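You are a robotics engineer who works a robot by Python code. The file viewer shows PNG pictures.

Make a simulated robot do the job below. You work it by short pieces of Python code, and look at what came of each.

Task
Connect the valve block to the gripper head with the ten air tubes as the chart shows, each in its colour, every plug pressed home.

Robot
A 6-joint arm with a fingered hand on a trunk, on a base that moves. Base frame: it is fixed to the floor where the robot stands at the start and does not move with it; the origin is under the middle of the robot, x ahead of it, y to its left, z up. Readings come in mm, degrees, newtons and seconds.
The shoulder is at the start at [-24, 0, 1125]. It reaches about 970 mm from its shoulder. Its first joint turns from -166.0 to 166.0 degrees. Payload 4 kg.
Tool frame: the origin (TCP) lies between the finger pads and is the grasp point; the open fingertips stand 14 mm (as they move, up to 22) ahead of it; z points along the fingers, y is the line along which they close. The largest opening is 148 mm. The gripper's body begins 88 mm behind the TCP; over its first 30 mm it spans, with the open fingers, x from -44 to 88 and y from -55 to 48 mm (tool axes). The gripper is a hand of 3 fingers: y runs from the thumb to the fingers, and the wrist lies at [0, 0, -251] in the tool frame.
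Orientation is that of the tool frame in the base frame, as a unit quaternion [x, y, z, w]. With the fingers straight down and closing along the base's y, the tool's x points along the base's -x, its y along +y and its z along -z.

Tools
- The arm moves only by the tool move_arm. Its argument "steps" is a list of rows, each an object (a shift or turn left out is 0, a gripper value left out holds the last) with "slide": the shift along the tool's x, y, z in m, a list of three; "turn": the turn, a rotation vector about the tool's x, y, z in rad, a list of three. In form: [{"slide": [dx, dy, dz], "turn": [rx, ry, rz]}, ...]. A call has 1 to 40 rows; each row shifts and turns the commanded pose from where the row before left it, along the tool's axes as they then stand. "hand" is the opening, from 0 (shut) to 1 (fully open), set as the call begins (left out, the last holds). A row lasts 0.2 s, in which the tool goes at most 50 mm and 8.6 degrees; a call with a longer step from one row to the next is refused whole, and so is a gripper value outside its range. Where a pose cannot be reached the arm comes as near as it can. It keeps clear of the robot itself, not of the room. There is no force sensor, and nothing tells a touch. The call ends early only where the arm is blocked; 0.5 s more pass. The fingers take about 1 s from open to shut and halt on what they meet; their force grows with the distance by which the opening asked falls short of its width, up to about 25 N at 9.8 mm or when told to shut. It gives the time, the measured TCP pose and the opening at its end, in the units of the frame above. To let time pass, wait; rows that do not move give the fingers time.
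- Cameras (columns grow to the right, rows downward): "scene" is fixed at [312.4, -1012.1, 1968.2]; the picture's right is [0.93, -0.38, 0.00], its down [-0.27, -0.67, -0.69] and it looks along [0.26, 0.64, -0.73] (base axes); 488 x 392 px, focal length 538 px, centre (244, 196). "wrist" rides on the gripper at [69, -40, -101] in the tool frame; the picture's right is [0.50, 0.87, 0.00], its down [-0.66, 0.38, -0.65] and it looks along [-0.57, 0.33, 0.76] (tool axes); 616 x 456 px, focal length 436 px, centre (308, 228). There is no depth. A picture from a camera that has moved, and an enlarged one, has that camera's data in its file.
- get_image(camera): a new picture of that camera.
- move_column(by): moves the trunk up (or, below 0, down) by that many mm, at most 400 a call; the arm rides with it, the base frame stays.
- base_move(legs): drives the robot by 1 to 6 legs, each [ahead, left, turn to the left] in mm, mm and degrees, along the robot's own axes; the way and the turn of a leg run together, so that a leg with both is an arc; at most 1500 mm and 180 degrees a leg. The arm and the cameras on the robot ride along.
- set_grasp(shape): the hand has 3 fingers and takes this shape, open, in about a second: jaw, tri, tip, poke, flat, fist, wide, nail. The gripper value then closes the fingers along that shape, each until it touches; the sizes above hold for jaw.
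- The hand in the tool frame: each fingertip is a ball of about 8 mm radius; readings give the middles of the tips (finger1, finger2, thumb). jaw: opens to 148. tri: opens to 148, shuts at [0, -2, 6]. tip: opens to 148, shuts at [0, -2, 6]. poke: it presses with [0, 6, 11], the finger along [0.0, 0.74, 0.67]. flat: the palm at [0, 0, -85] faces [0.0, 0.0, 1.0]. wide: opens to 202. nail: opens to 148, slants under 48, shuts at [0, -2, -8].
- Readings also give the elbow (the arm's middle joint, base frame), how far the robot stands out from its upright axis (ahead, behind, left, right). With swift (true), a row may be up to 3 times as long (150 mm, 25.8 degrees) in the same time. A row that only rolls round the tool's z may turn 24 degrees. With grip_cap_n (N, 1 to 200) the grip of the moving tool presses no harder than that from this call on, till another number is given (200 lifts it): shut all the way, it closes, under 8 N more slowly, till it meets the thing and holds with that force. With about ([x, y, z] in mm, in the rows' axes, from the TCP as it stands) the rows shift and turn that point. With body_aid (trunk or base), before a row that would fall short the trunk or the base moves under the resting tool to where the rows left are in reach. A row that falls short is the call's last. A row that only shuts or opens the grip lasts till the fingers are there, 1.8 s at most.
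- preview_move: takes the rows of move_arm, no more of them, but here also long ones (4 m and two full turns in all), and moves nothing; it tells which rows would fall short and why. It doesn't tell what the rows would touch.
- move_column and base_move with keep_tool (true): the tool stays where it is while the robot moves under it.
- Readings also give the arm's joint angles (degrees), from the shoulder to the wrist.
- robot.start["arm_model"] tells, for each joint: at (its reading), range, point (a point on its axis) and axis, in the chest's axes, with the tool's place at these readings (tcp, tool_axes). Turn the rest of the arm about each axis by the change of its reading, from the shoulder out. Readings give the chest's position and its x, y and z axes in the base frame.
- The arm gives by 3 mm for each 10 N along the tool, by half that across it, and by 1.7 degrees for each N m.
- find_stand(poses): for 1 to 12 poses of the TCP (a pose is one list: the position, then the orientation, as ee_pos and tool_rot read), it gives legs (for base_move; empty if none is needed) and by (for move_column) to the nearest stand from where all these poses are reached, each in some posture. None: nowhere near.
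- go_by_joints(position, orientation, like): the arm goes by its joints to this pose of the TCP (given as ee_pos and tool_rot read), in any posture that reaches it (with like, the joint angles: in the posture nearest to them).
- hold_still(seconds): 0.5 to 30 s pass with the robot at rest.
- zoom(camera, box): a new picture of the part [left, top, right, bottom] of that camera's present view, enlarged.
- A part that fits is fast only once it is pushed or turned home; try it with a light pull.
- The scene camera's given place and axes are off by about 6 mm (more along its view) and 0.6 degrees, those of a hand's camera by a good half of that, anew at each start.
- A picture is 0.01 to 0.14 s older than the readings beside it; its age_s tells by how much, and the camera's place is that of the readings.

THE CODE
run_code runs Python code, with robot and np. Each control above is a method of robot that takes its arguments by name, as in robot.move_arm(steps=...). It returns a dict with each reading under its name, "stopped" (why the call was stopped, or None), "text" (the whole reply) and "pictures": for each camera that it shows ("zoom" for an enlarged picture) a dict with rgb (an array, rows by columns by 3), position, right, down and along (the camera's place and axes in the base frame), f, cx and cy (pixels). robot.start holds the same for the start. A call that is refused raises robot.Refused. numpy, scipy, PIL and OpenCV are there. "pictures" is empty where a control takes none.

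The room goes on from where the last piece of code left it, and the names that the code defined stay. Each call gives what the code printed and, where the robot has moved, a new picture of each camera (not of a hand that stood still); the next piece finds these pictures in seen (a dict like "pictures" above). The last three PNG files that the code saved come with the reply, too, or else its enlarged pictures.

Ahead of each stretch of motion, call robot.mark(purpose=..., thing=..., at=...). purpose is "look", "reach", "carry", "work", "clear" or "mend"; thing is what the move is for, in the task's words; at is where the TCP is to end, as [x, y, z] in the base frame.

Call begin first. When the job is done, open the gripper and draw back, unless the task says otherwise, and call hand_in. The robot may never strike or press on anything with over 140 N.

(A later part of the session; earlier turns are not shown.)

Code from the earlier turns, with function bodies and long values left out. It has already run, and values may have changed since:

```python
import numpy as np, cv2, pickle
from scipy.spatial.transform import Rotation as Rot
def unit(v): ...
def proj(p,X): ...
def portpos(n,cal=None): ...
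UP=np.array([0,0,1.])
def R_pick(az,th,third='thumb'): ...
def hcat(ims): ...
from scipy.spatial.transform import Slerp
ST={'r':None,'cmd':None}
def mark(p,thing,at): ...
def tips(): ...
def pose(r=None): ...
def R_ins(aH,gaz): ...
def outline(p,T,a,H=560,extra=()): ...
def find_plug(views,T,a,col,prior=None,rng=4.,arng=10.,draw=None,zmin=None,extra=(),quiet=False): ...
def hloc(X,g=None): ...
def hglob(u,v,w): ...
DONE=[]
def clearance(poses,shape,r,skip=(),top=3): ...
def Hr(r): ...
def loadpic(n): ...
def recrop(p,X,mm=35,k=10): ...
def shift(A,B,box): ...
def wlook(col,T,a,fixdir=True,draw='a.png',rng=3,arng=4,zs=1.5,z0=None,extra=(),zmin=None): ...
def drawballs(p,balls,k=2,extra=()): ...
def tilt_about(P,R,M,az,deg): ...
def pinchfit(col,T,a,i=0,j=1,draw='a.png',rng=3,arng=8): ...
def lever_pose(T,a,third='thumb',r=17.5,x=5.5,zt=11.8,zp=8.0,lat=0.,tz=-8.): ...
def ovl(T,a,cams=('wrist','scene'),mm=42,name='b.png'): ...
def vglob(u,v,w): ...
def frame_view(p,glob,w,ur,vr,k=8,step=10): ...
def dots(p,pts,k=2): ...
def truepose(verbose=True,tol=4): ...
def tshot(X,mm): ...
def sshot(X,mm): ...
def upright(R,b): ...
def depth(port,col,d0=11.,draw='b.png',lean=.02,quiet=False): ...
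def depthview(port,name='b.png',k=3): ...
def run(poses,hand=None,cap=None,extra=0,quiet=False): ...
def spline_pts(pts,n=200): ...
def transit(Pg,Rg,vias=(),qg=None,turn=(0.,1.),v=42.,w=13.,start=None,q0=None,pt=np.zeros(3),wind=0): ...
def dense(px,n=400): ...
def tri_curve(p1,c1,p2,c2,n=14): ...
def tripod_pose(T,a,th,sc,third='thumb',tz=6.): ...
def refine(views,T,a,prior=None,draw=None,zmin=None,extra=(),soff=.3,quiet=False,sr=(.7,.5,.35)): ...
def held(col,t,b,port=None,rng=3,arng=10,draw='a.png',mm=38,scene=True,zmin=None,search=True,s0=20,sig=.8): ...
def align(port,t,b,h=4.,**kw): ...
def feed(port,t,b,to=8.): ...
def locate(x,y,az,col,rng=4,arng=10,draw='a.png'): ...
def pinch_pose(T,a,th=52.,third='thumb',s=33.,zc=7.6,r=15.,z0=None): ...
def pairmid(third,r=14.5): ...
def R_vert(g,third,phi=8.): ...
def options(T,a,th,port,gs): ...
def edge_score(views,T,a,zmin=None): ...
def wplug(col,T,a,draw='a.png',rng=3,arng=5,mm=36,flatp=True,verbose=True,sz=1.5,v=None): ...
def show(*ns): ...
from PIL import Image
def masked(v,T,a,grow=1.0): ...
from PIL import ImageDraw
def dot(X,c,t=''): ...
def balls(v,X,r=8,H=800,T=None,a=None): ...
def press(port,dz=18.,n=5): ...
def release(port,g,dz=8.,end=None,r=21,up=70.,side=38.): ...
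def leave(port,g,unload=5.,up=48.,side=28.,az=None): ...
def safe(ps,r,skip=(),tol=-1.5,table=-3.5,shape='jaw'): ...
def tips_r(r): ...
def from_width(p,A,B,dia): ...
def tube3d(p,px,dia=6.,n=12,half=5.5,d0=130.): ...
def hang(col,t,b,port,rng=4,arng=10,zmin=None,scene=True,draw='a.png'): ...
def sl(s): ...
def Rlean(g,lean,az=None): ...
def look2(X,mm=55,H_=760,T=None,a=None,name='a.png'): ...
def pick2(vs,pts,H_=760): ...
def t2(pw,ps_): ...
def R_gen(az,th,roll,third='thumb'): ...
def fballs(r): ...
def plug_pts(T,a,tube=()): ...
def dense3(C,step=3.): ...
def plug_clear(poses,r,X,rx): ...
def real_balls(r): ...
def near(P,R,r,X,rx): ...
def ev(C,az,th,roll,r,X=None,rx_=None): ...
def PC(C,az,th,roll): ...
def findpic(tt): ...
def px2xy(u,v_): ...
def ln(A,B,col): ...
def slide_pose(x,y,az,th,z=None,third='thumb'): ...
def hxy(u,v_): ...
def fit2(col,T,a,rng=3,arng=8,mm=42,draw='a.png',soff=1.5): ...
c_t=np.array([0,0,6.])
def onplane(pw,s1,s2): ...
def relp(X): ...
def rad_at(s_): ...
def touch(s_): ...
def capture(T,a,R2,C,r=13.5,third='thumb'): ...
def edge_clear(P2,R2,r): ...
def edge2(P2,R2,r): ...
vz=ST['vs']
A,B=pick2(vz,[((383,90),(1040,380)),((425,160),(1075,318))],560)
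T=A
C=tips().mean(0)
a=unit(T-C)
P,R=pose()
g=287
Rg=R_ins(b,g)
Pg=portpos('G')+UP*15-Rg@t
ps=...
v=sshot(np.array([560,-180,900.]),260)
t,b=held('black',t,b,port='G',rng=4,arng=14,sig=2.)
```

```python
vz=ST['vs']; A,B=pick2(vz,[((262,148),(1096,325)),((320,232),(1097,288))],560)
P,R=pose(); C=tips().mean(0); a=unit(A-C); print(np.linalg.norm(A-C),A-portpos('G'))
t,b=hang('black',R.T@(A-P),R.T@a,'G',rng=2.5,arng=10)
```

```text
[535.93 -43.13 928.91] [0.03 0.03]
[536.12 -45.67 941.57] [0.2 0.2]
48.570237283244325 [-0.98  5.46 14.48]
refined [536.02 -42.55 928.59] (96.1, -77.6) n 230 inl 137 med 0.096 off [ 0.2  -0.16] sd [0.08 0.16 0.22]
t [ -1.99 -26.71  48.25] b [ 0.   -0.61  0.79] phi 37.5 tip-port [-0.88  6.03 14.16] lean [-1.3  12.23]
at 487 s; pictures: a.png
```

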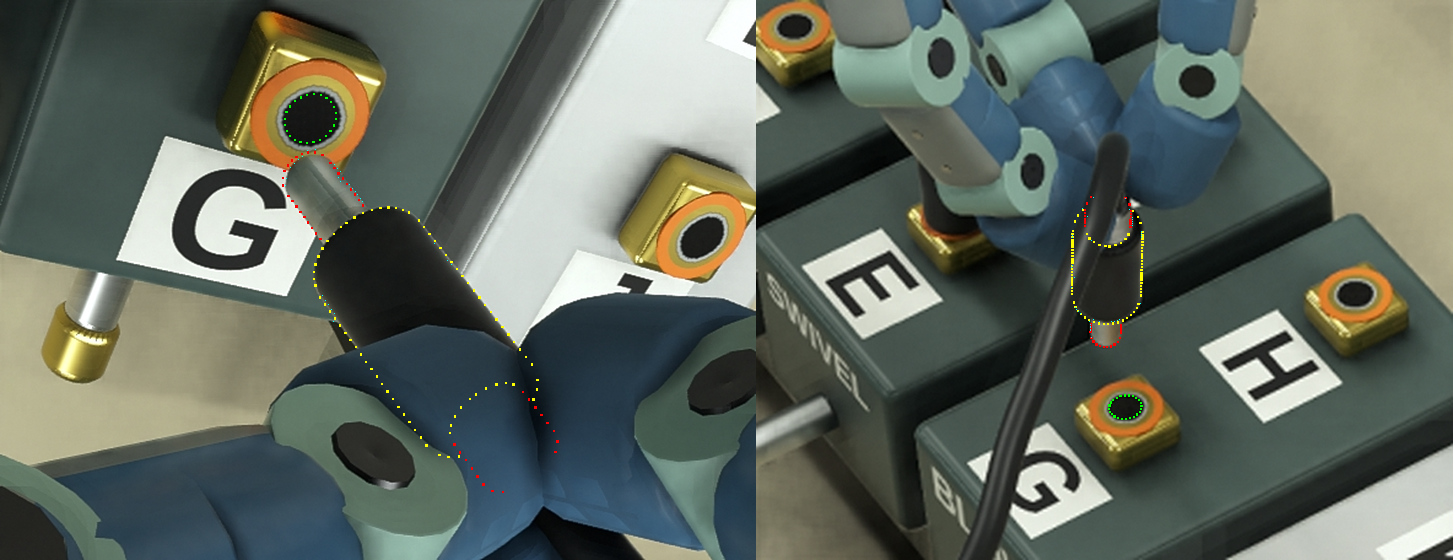

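```python
open('lib36.py','w').write('''
def hang(col,t,b,port,rng=4,arng=10,zmin=None,scene=True,draw='a.png',inport=False):
    P,R=truepose(verbose=False); T,a=P+R@t,R@b; X=T-a*20; vs=[tshot(X,40)]+([sshot(X,45)] if scene else []); ST['vs']=vs
    pr=None
    if not scene:
        T0,a0=T.copy(),a.copy(); pr=lambda t_,a_:list((t_.T-T0).T/1.2)+list((a_.T-a0).T/.05)
    T,a=find_plug(vs,T,a,col,rng=rng,arng=arng,quiet=True,zmin=zmin,prior=pr)
    T,a=refine(vs,T,a,draw=draw,extra=[portpos(port)],zmin=zmin,prior=pr)
    t=R.T@(T-P); b=R.T@a; print('t',t,'b',b,'phi',np.degrees(np.arccos(b[2])).round(1),'tip-port',T-portpos(port),'lean',np.degrees(a[:2])); return t,b
def partup(R,b,keep):
    """turn the hand so that the plug leans keep degrees at most"""
    a=R@b; ang=np.degrees(np.arccos(np.clip(-a[2],-1,1)))
    if ang<=keep: return R
    return Rot.from_rotvec(unit(np.cross(a,-UP))*np.radians(ang-keep)).as_matrix()@R
def over(port,t,b,h=3.5,keep=3.):
    P,R=pose(); ST['cmd']=(P,R); R2=partup(R,b,keep); goal=portpos(port)+UP*h
    if np.linalg.norm(goal-P-R@t)>4 or R2 is not R: ps=transit(goal-R2@t,R2,pt=t,w=6,v=7)
    else: ps=[(goal-R2@t,R2)]
    run(ps,extra=1,quiet=True)
def pin_in(port,col,t,b,scene=True,keep=3.):
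    q=portpos(port); mark('carry',ST.get('thing','plug'),q+UP*45)
    over(port,t,b,keep=keep); t,b=hang(col,t,b,port,rng=2,arng=6,scene=scene)
    P,R=pose(); d=q-(P+R@t)
    if np.hypot(*d[:2])>2.2:
        ST['cmd']=(P,R); run([(P+d*[.75,.75,0]+UP*(d[2]+2.5),R)],extra=1,quiet=True); t,b=hang(col,t,b,port,rng=1.5,arng=3,scene=scene); P,R=pose(); d=q-(P+R@t)
        if np.hypot(*d[:2])>2.2: raise RuntimeError('still off')
    ST['cmd']=(P,R); c=d*[.7,.7,0]
    run([(P+c+UP*(d[2]+.8),R),(P+c+UP*(d[2]-2.5),R),(P+c+UP*(d[2]-6.5),R)],extra=1,quiet=True)
    return hang(col,t,b,port,rng=2,arng=6,zmin=q[2]+1,scene=scene)
def square(port,col,t,b,phi=12.,scene=True,sm=47.5):
    q=portpos(port); P,R=pose(); ST['cmd']=(P,R); m=t-b*sm; ph=np.degrees(np.arccos(b[2]))
    b2=unit(unit(b*[1,1,0])*np.tan(np.radians(min(phi,ph)))+[0,0,1]); R2=upright(R,b2); sl_=Slerp([0,1],Rot.from_matrix([R,R2]))
    M0=P+R@m; M1=q+UP*(sm-8); us=(.1,.3,.55,.8,1.) if ph-phi>8 else (.5,1.)
    ps=[(M0+(M1-M0)*min(1,u*1.5)-sl_(u).as_matrix()@m,sl_(u).as_matrix()) for u in us]
    mark('work',ST.get('thing','plug'),ps[-1][0]); run(ps,extra=1,quiet=True)
    P,R=truepose(verbose=False); return hang(col,R.T@(q-UP*7-P),R.T@(-UP),port,rng=2,arng=8,zmin=q[2]+1,scene=scene)
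def home(port,t,b,dz=21.):
    q=portpos(port); P,R=pose(); ST['cmd']=(P,R); top=P+R@(t-b*45); c=(q-top)*[.6,.6,0]
    mark('work',ST.get('thing','plug'),P-UP*dz); run([(P+c*min(1,(i+1)/2)-UP*dz*(i+1)/6,R) for i in range(6)],extra=1)
    ST['im1']=depthview(port,name=None); ST['im1'].save('b.png')
def tug(port):
    Pc,Rc=ST['cmd']; sprung=pose()[0][2]-Pc[2]; up=sprung+4.5
    run([(Pc+UP*up*f_,Rc) for f_ in (.35,.7,1)],extra=1); im2=depthview(port,name=None)
    run([(Pc+UP*up*f_,Rc) for f_ in (.6,.25,.04)],extra=1); im3=depthview(port,name=None); hcat([ST['im1'],im2,im3]).save('b.png')
'''); exec(open('lib36.py').read())
ST['thing']='black plug of tube 10-G'
t,b=pin_in('G','black',t,b,keep=4.)
```

```text
transit rows 4 roll -1.0 end [-40.  25.   0. 111. -33.  66. 152.] min [-40.  19.   0. 111. -33.  59. 148.] max [-38.  25.   0. 114. -30.  66. 152.] step 2.0
refined [538.76 -44.43 917.52] (93.4, -85.3) n 206 inl 113 med 0.131 off [ 0.11 -0.11] sd [0.08 0.19 0.22]
t [ -1.85 -28.21  49.91] b [ 0.   -0.61  0.79] phi 37.8 tip-port [1.86 4.15 3.09] lean [-0.27  4.64]
refined [537.75 -44.88 914.83] (83.3, -79.0) n 169 inl 99 med 0.096 off [-0.14 -0.06] sd [0.08 0.21 0.24]
t [  0.98 -33.15  47.66] b [ 0.06 -0.69  0.72] phi 43.8 tip-port [0.85 3.71 0.41] lean [ 1.28 10.84]
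Traceback (most recent call last):
  File "code298", line 47, in <module>
    t,b=pin_in('G','black',t,b,keep=4.)
        ~~~~~~^^^^^^^^^^^^^^^^^^^^^^^^^
RuntimeError: still off
at 489 s; pictures: scene, wrist, a.png
```

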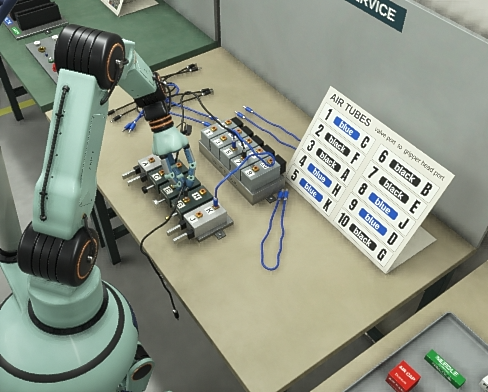

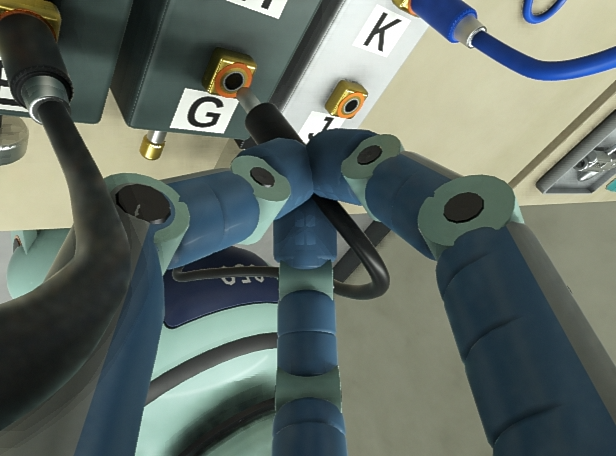

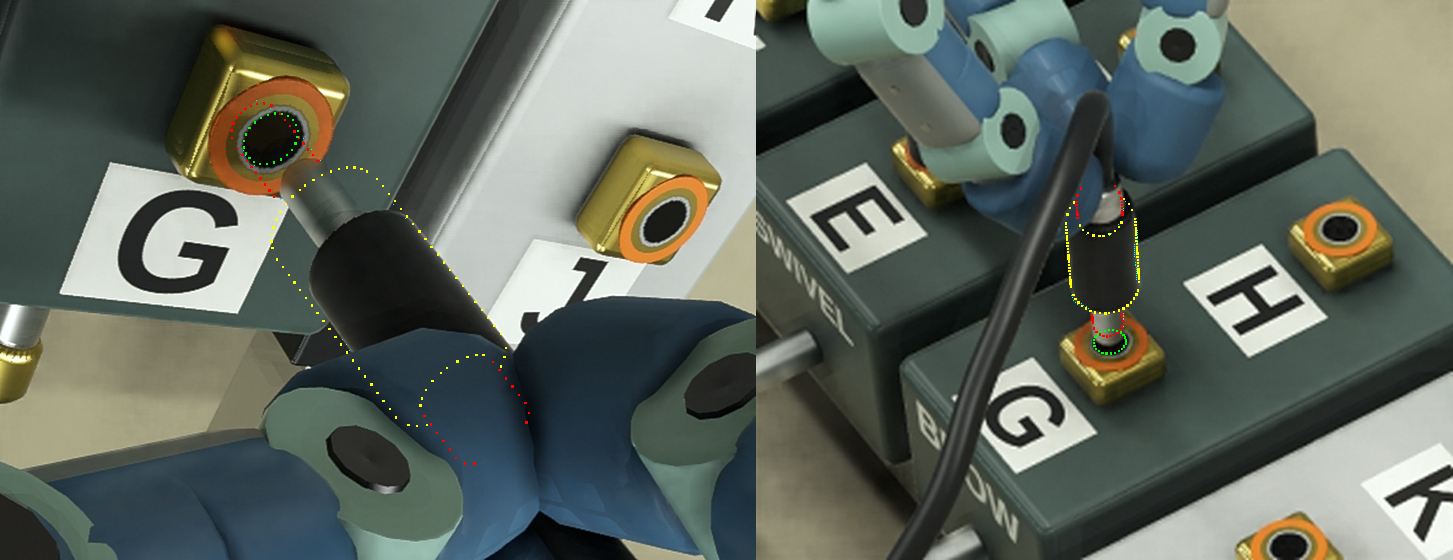

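```python
open('lib36.py','a').write('''
def same(t,b,port,scene=True,draw='a.png',zmin=None,ref=True):
    """the plug taken as unmoved in the hand; a small refinement only"""
    P,R=truepose(verbose=False); T,a=P+R@t,R@b; X=T-a*20; vs=[tshot(X,40)]+([sshot(X,45)] if scene else []); ST['vs']=vs
    if ref:
        T0,a0=T.copy(),a.copy(); T,a=refine(vs,T,a,zmin=zmin,quiet=True,prior=lambda t_,a_:list((t_-T0)/.7)+list((a_-a0)/.025))
    hcat([outline(v_,T,a,extra=[portpos(port)]) for v_ in vs]).save(draw)
    t2=R.T@(T-P); b2=R.T@a; print('moved',t2-t,'phi',np.degrees(np.arccos(b2[2])).round(1),'tip-port',T-portpos(port),'lean',np.degrees(a[:2])); return t2,b2
'''); exec(open('lib36.py').read())
t=np.array([-1.99,-26.71,48.25]); b=unit(np.array([0,-.61,.793]))
t1,b1=same(t,b,'G')
show('barrel_map'); show('prep'); show('search_plug'); show('refine')
```

```text
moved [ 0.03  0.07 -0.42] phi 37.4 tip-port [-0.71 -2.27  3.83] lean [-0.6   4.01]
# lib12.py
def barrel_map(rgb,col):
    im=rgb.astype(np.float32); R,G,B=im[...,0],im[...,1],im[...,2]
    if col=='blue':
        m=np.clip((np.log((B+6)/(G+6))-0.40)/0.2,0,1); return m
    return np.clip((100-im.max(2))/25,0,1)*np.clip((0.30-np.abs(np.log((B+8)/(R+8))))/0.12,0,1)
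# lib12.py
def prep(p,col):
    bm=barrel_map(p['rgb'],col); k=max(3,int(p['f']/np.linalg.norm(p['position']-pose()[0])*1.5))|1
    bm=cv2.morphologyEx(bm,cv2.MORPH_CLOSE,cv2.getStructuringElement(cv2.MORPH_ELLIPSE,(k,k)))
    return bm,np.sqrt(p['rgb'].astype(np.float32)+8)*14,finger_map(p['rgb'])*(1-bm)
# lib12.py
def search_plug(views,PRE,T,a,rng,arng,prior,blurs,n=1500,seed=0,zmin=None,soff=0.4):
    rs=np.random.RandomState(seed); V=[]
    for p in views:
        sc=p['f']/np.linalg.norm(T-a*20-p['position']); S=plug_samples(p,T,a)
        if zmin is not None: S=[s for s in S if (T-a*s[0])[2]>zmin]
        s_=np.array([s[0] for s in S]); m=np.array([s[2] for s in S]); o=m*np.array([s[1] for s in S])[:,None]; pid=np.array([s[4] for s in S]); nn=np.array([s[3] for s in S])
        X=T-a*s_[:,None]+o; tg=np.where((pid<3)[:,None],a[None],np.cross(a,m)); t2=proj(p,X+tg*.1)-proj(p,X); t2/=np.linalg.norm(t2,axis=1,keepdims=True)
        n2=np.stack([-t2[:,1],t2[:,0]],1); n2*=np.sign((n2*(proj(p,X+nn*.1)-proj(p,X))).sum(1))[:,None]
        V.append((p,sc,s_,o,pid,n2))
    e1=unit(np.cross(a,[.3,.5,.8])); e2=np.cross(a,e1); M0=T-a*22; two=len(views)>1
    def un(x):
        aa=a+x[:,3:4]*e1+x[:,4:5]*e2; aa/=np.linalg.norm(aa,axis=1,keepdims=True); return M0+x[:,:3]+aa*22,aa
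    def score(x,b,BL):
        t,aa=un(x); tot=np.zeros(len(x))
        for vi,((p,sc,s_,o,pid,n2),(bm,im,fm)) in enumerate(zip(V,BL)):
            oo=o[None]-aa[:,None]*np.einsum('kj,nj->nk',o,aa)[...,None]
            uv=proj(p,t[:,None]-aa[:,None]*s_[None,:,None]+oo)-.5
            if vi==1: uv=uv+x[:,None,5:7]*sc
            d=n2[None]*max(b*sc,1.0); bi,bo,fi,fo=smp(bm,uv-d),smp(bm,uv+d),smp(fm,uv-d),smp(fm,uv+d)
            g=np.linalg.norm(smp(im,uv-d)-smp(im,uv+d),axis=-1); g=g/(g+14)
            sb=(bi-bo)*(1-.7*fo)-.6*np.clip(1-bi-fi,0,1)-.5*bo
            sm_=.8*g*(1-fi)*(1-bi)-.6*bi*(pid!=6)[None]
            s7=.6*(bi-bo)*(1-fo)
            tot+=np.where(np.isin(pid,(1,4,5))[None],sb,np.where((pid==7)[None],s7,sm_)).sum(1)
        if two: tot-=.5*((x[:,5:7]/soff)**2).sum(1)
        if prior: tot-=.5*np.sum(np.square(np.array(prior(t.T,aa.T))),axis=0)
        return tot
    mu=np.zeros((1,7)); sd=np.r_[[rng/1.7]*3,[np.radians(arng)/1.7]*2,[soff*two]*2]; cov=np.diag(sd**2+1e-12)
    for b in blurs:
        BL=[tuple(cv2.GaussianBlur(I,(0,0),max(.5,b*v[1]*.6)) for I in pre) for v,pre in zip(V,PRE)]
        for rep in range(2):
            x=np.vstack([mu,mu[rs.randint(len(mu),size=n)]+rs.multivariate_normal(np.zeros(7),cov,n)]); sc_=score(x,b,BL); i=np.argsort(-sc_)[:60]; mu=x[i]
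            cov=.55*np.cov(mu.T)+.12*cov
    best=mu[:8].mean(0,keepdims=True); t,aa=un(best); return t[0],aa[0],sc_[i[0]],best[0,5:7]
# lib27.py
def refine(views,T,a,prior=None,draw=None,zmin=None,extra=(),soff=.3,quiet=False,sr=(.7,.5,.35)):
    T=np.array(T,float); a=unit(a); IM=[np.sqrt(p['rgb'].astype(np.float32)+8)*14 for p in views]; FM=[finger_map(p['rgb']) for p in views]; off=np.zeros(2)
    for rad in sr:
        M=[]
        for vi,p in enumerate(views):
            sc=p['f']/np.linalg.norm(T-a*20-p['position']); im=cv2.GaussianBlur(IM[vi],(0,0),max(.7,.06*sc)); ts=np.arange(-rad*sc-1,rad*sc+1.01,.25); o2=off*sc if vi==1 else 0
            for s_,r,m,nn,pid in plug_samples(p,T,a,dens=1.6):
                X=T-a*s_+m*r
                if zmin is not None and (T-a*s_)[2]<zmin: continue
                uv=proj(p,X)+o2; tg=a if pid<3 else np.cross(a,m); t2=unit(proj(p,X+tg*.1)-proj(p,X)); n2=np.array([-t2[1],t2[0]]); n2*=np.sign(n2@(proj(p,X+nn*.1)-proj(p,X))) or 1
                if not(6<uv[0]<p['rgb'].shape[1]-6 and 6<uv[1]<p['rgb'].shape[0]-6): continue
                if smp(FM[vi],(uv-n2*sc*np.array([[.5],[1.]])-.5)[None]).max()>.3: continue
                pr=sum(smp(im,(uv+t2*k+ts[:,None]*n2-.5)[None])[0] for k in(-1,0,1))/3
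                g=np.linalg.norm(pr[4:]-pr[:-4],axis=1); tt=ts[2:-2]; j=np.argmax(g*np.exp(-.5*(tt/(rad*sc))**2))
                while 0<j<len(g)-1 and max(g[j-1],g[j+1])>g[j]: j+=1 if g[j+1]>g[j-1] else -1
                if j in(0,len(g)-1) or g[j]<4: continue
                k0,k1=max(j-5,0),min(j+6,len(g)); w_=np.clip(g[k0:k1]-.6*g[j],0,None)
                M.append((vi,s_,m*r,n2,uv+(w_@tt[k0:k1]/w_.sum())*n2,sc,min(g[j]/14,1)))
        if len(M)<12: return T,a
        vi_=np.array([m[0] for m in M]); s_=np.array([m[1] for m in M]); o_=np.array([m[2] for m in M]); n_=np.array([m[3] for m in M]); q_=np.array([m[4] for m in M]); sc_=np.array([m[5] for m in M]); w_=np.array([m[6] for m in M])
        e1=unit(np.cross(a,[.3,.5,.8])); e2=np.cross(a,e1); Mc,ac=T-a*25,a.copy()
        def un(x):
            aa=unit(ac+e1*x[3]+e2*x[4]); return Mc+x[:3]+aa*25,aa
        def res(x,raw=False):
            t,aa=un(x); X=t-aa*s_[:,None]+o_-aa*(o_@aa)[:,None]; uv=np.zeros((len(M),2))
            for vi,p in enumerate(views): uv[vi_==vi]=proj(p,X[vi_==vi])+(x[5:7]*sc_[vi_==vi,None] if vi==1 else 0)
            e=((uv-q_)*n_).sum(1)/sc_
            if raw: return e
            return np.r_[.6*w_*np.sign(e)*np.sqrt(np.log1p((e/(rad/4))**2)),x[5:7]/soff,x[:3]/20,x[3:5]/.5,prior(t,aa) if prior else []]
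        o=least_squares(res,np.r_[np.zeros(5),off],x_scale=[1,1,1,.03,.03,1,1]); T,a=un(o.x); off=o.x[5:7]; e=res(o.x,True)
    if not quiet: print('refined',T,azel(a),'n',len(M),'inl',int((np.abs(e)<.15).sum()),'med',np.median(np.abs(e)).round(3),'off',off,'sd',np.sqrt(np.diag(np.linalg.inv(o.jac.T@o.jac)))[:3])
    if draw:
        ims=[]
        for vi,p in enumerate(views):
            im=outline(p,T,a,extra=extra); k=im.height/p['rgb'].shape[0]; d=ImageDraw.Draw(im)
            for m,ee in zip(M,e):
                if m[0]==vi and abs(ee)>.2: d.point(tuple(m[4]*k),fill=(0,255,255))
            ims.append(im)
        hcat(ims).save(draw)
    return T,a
at 489 s; pictures: a.png
```

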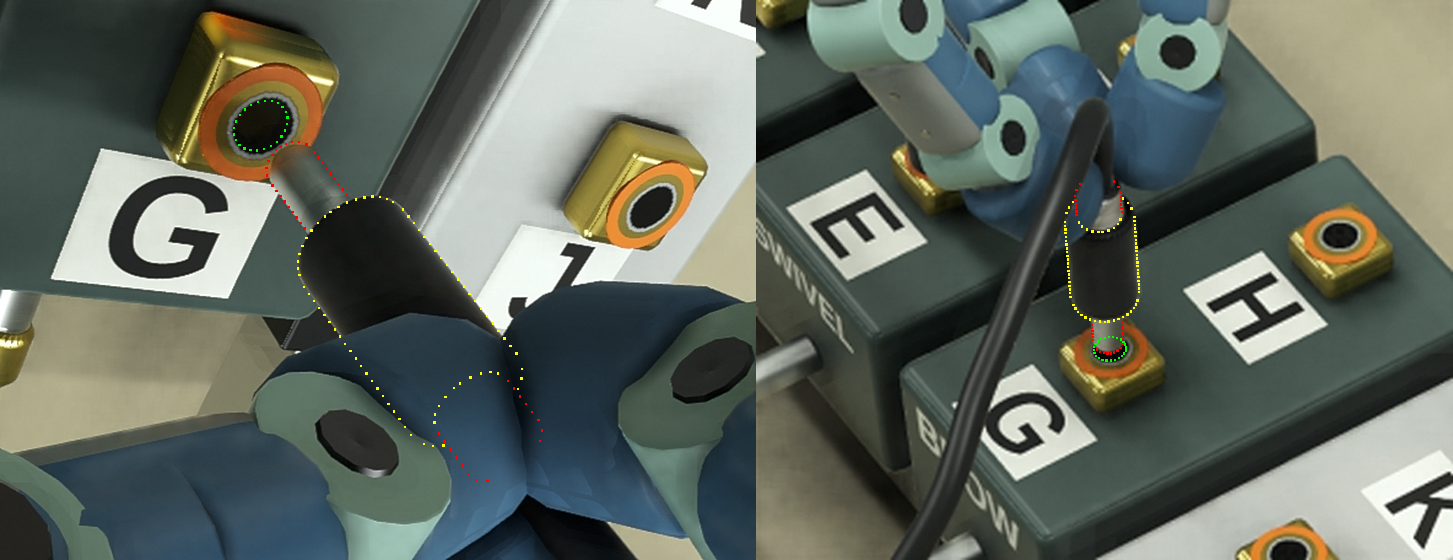

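```python
open('lib36.py','a').write('''
def barrel_map(rgb,col):
    im=rgb.astype(np.float32); R,G,B=im[...,0],im[...,1],im[...,2]
    if col=='blue': return np.clip((np.log((B+6)/(G+6))-0.40)/0.2,0,1)
    return np.clip((95-im.max(2))/25,0,1)*np.clip((0.26-np.abs(np.log((B+8)/(R+8))))/0.10,0,1)*np.clip((0.19-np.log((G+8)/(R+8)))/0.07,0,1)
def pin_in(port,col,t,b,scene=True,keep=3.,moved=True):
    q=portpos(port); mark('carry',ST.get('thing','plug'),q+UP*45)
    if moved: over(port,t,b,keep=keep); t,b=same(t,b,port,scene=scene)
    P,R=pose(); d=q-(P+R@t)
    if np.hypot(*d[:2])>1.8:
        ST['cmd']=(P,R); run([(P+d*[.8,.8,0]+UP*(d[2]+2.5),R)],extra=1,quiet=True); t,b=same(t,b,port,scene=scene); P,R=pose(); d=q-(P+R@t)
        if np.hypot(*d[:2])>2.0: raise RuntimeError('still off')
    ST['cmd']=(P,R); c=d*[.7,.7,0]
    run([(P+c+UP*(d[2]+.8),R),(P+c+UP*(d[2]-2.5),R),(P+c+UP*(d[2]-6.5),R)],extra=1,quiet=True)
    return hang(col,t,b,port,rng=1.5,arng=6,zmin=q[2]+1,scene=scene)
'''); exec(open('lib36.py').read())
t,b=pin_in('G','black',t1,b1,moved=False)
```

```text
moved [-0.33  0.21  0.75] phi 37.2 tip-port [-0.13 -0.12  2.36] lean [-0.5   4.02]
refined [536.66 -47.04 909.73] (90.1, -82.4) n 178 inl 107 med 0.1 off [ 0.63 -0.06] sd [0.08 0.2  0.2 ]
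t [ -1.68 -26.63  46.86] b [ 0.02 -0.65  0.76] phi 40.3 tip-port [-0.25  1.54 -4.7 ] lean [-0.01  7.54]
at 492 s; pictures: scene, wrist, a.png
```

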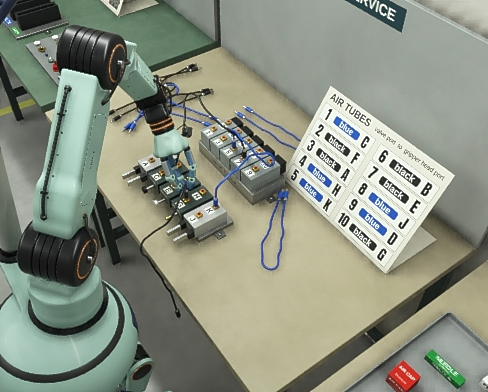

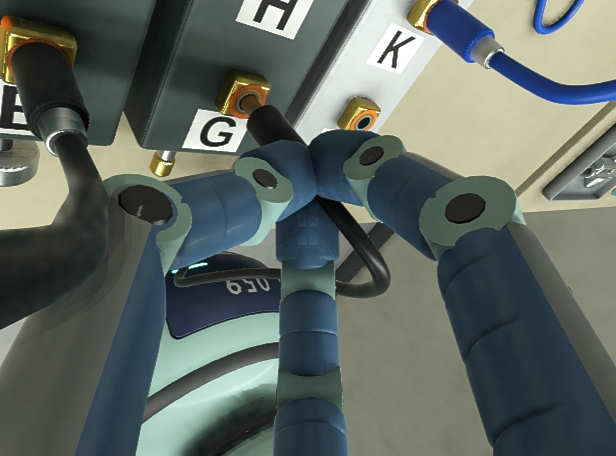

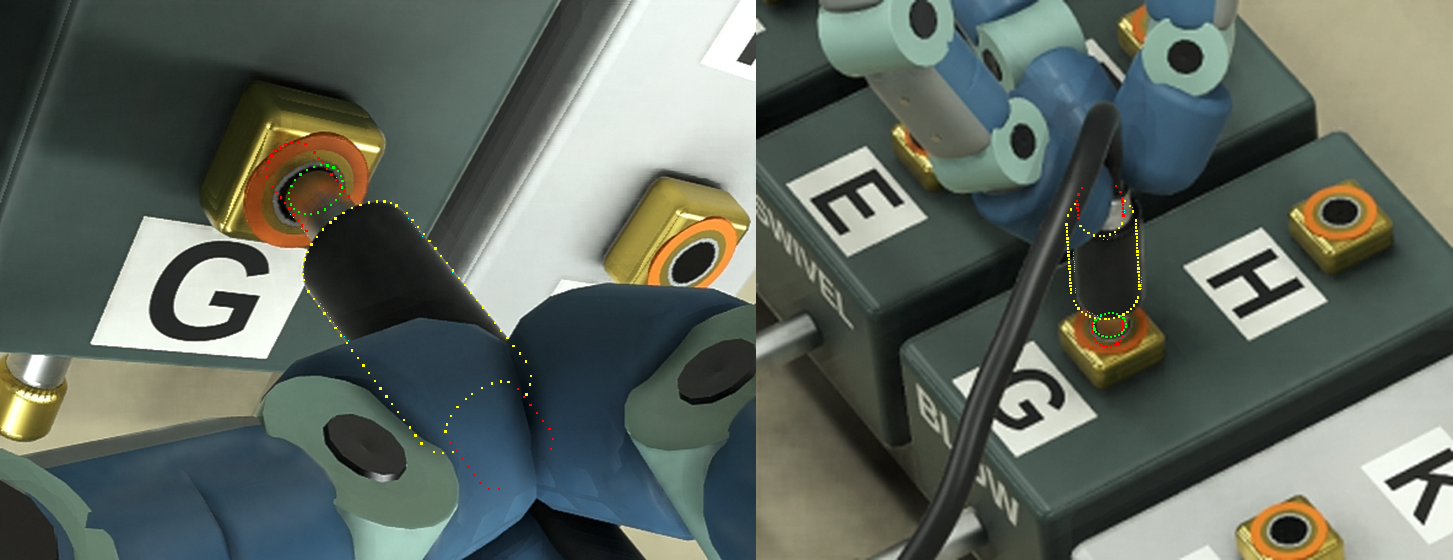

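```python
t=np.array([-1.8,-26.5,47.4]); b=unit(np.array([0.01,-.62,.785]))
t,b=square('G','black',t,b,phi=13.)
print(tips()-portpos('G'))
```

```text
refined [534.33 -48.1  906.93] (172.4, -77.7) n 93 inl 58 med 0.106 off [-0.41 -0.04] sd [0.14 0.15 0.26]
t [-5.61 -9.97 54.77] b [-0.2  -0.31  0.93] phi 21.6 tip-port [-2.57  0.49 -7.5 ] lean [-12.14   1.61]
[[ 9.98  3.39 42.45]
 [-6.71 -3.37 41.51]
 [ 1.42  8.66 41.62]]
at 494 s; pictures: scene, wrist, a.png
```

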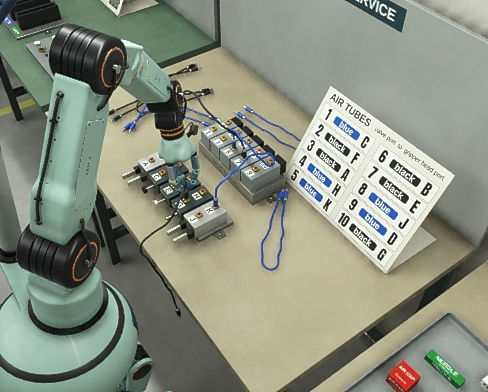

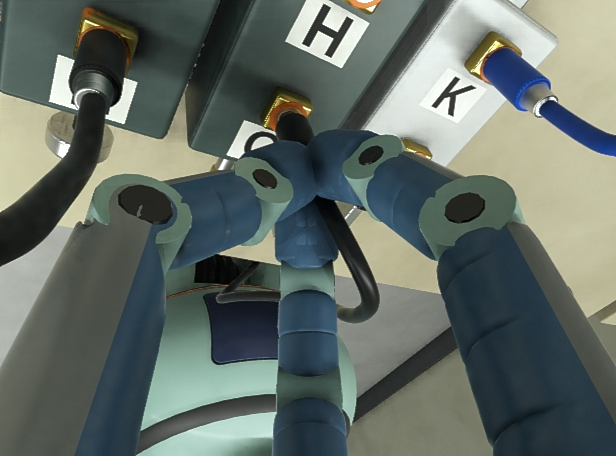

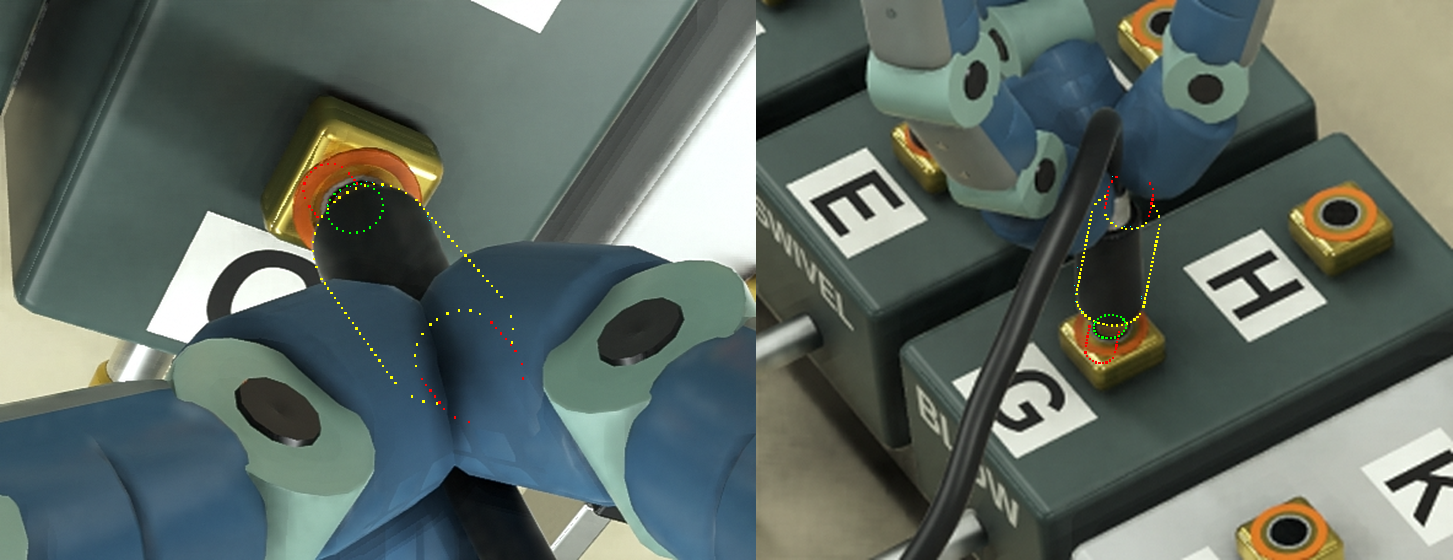

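```python
open('lib36.py','a').write('''
def circ():
    P,R=pose(); f=np.array(ST['r']['fingertips']); A=2*(f[1:,:2]-f[0,:2]); c=np.linalg.solve(A,(f[1:,:2]**2).sum(1)-(f[0,:2]**2).sum())
    return P+R@np.r_[.6*c+.4*f[:,:2].mean(0),f[:,2].mean()]
def home(port,dz=21.):
    q=portpos(port); P,R=pose(); ST['cmd']=(P,R); c=(q-circ())*[.7,.7,0]; print('top',circ()-q)
    mark('work',ST.get('thing','plug'),P-UP*dz); run([(P+c*min(1,(i+1)/2)-UP*dz*(i+1)/6,R) for i in range(6)],extra=1)
    ST['im1']=depthview(port,name=None); ST['im1'].save('b.png')
'''); exec(open('lib36.py').read())
home('G')
```

```text
top [ 1.7   0.95 42.34]
t 495.6 P [537.84 -42.06 946.93] dP [-0.01  1.91  5.45] dR [ 0.2   0.14 -0.14] w 0.0 tips [[7.2, 2.2, 6.3], [-10.3, 4.0, 7.2], [0.5, -4.2, 4.3]] q [-32.  19.   0. 119. -22.  46. 139.]
at 496 s; pictures: scene, wrist, b.png
```

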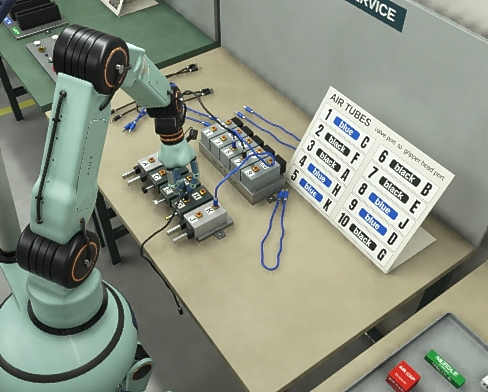

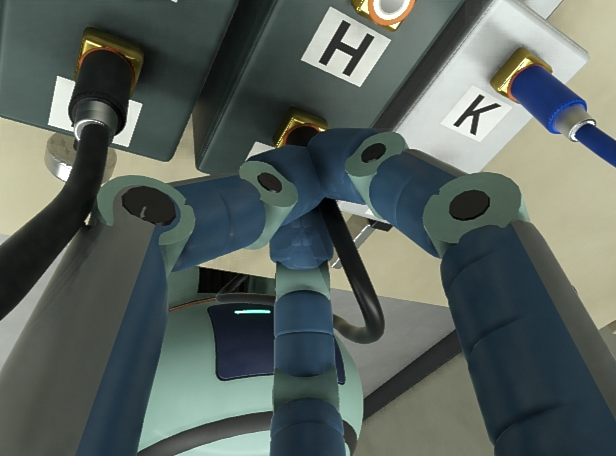

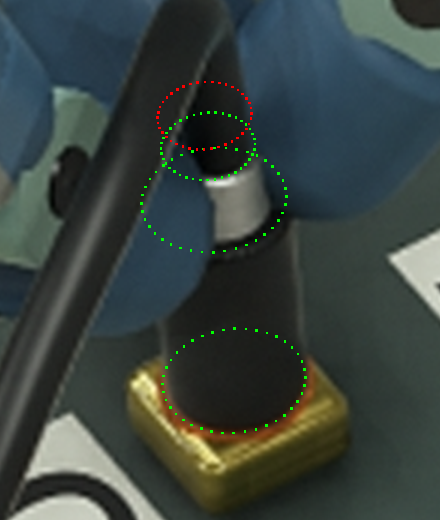

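```python
tug('G'); truepose(); print(tips()-portpos('G'))
```

```text
t 497.3 P [537.42 -43.99 949.34] dP [-0.42 -0.03 -2.08] dR [ 0.31  0.31 -0.25] w 0.0 tips [[7.5, 0.3, 6.7], [-11.4, 1.1, 7.2], [0.5, -4.2, 4.3]] q [-32.  19.   0. 119. -22.  46. 138.]
t 498.3 P [537.05 -42.6  947.3 ] dP [-0.8   1.37  5.43] dR [ 0.07  0.14 -0.2 ] w 0.0 tips [[8.4, 1.1, 7.5], [-11.5, 1.8, 6.5], [-0.1, -2.3, 4.1]] q [-32.  19.   0. 119. -22.  46. 139.]
no ports seen
[[  8.95   5.1   25.83]
 [-10.32   0.13  27.04]
 [ -0.25   7.17  28.34]]
at 498 s; pictures: scene, wrist, b.png
```

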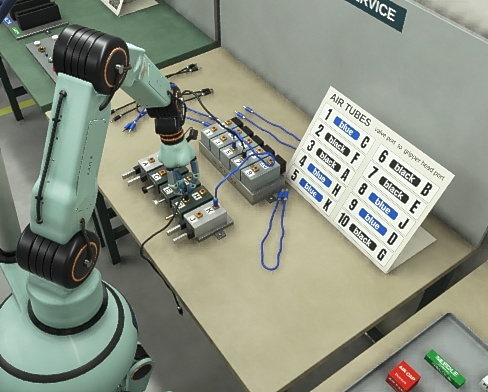

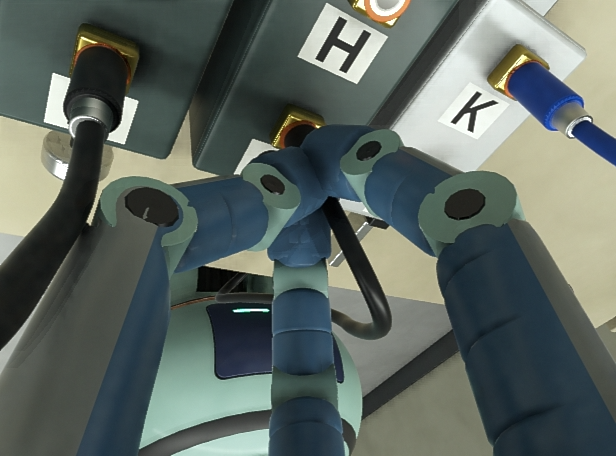

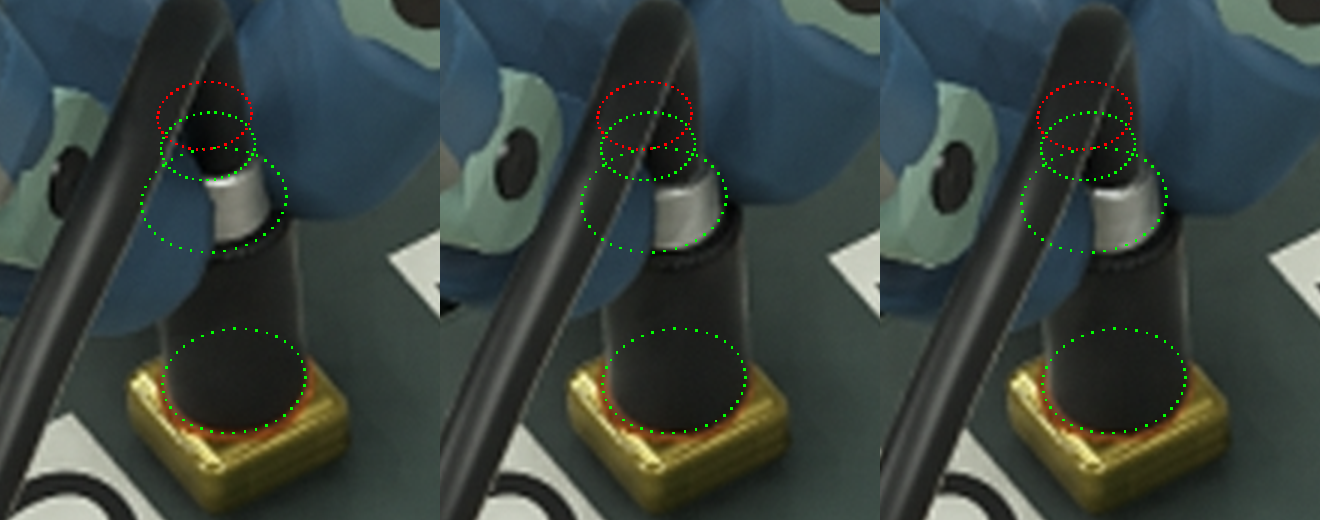

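```python
DONE.append('G'); ps=leave('G',0,unload=5.,up=62.,side=14.,az=110); print(clearance(ps[2:],'jaw',21))
mark('clear','black plug in port G',ps[-1][0]); run(ps,hand=Hr(21),cap=200,extra=1); truepose()
depthview('G',name='a.png')
v=sshot(np.array([480,-130,880.]),230); Image.fromarray(v['rgb']).resize((1245,1000),Image.LANCZOS).save('c.png'); Image.fromarray(ST['w']['rgb']).resize((1232,912),Image.LANCZOS).save('b.png')
```

```text
[('plugG', (6.1, 'f20', 0)), ('plugE', (10.8, 'th1', 0)), ('fitG', (28.6, 'th0', 0))]
t 499.8 P [ 534.39  -30.5  1008.26] dP [ 1.34  0.31 -0.61] dR [ 0.24  0.23 -0.14] w 26.3 tips [[17.9, 10.7, 6.0], [-17.9, 10.6, 6.1], [-0.1, -21.1, 5.2]] q [-34.  13.   0. 115. -19.  55. 136.]
no ports seen
at 500 s; pictures: scene, wrist, a.png, c.png, b.png
```

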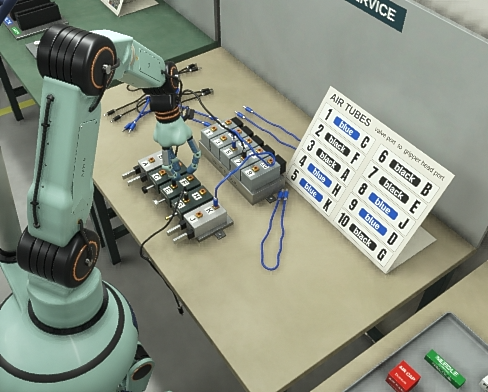

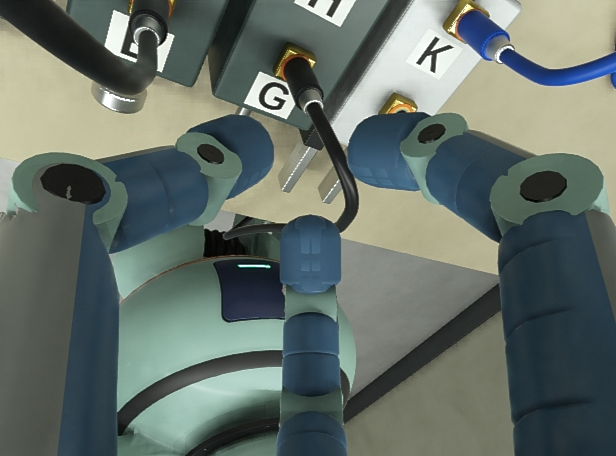

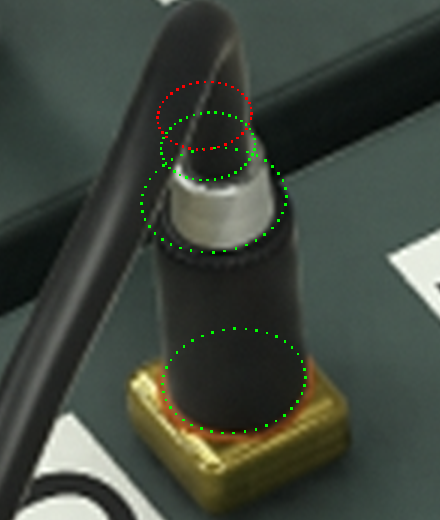

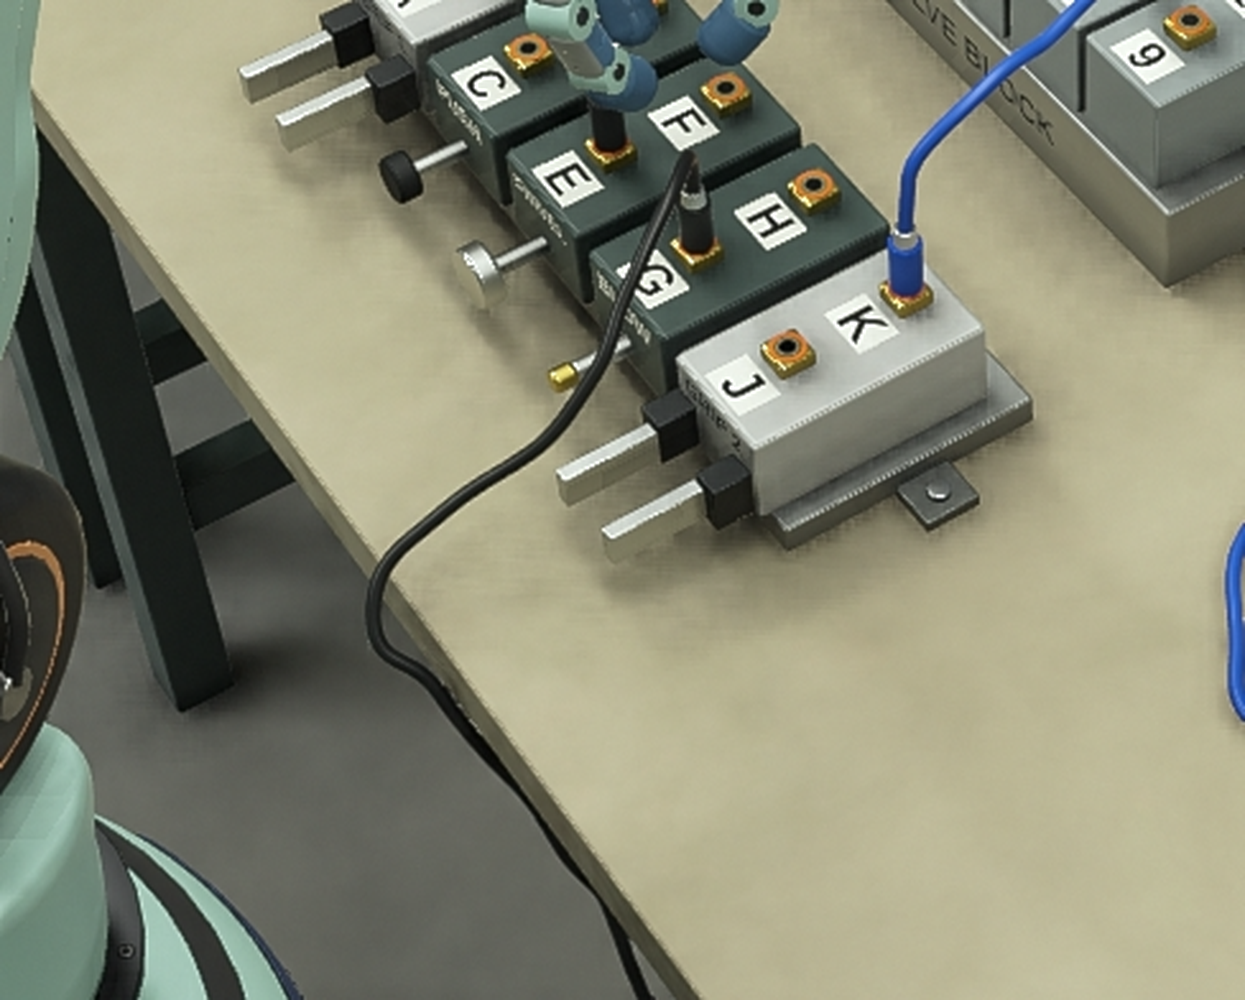

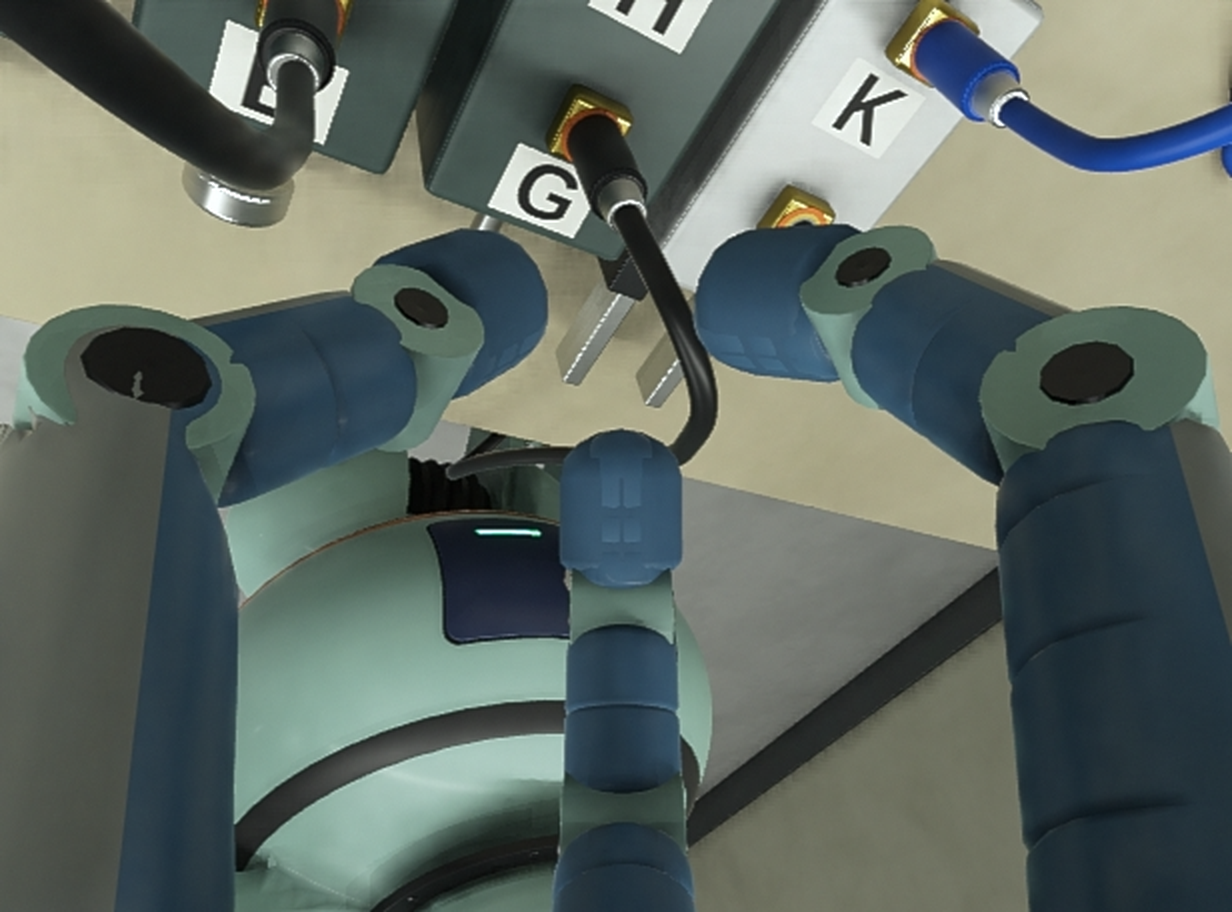

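```python
w=ST['cam']; kk=np.array([v['rgb'].shape[1]/1245,v['rgb'].shape[0]/1000])
c1=np.array([(625,210),(645,255),(675,310),(697,360),(704,405),(692,445),(675,460),(560,457),(500,458),(455,470)])/2
c2=np.array([(694,185),(692,160),(685,158),(668,195),(640,260),(615,320),(590,385),(550,435),(500,472),(450,505),(400,550),(378,590),(378,635),(410,668),(450,715),(520,795)])*kk
for o in tri_curve(w,c1,v,c2,n=22): print([hloc(x).round().tolist() for x in o])
```

```text
[[-22.0, -60.0, 104.0]]
[[-23.0, -62.0, 107.0]]
[[-25.0, -65.0, 111.0]]
[[-27.0, -67.0, 114.0]]
[[-28.0, -70.0, 117.0]]
[[-30.0, -73.0, 121.0]]
[[-32.0, -75.0, 124.0]]
[[-34.0, -78.0, 128.0]]
[[-37.0, -80.0, 131.0]]
[[-42.0, -84.0, 131.0]]
[[-55.0, -95.0, 122.0]]
[[-67.0, -101.0, 116.0]]
[[-82.0, -108.0, 105.0]]
[[-101.0, -119.0, 87.0]]
[[-112.0, -120.0, 77.0], [-188.0, -186.0, -7.0]]
[[-120.0, -118.0, 68.0], [-189.0, -173.0, -7.0]]
[[-129.0, -114.0, 61.0], [-189.0, -160.0, -6.0]]
[[-136.0, -110.0, 54.0], [-189.0, -147.0, -5.0]]
[[-144.0, -106.0, 47.0], [-190.0, -136.0, -3.0]]
[[-154.0, -102.0, 40.0], [-193.0, -126.0, -1.0]]
[[-165.0, -100.0, 33.0], [-196.0, -116.0, 2.0]]
[]
at 500 s; pictures: none, as the robot has not moved
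```

```python
ST['cmd']=pose(); Xc=hglob(-75,-105,111); Rg=R_pick(224,34,'thumb'); Ph=Xc+UP*24-Rg@c_t
ps=safe(transit(Ph,Rg,[hglob(-45,-72,168)],v=14,w=13,turn=(0,.85)),21)
mark('reach','black tube 10-G',Ph); run(ps,extra=1); truepose()
v=sshot(Xc,100); w=ST['cam']; z=tshot(Xc,70); vs=[z,v]
def dots(vs,X,H_=760,name='a.png'):
    ims=[]
    for p in vs:
        k=H_/p['rgb'].shape[0]; im=Image.fromarray(p['rgb']).resize((int(p['rgb'].shape[1]*k),H_),Image.LANCZOS); d=ImageDraw.Draw(im)
        for x in X: u,w_=proj(p,x)*k; d.ellipse([u-3,w_-3,u+3,w_+3],fill=(255,0,0))
        ims.append(im)
    hcat(ims).save(name)
dots(vs,[hglob(*p) for p in ((-42,-84,131),(-55,-95,122),(-67,-101,116),(-82,-108,105),(-101,-119,87),(-120,-118,68))])
```

```text
transit rows 16 roll -124.0 end [-24.  23.   0. 109.  -7.  75.  -2.] min [-34.  13.   0. 107. -19.  55.  -2.] max [-24.  23.   0. 115.  -6.  76. 136.] step 13.0
[('plugG', (34.3, 'f10', 8)), ('plugE', (41.4, 'th0', 0)), ('plugK', (56.1, 'f22', 15)), ('fitJ', (57.4, 'f20', 15))]
t 503.7 P [500.16 -97.64 988.04] dP [-1.22  0.02 -1.13] dR [ 0.1  -0.1  -0.15] w 25.7 tips [[17.9, 10.7, 6.0], [-17.9, 10.6, 6.1], [-0.1, -21.1, 5.2]] q [-24.  23.   0. 109.  -6.  75.  -2.]
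no ports seen
at 504 s; pictures: scene, wrist, a.png
```

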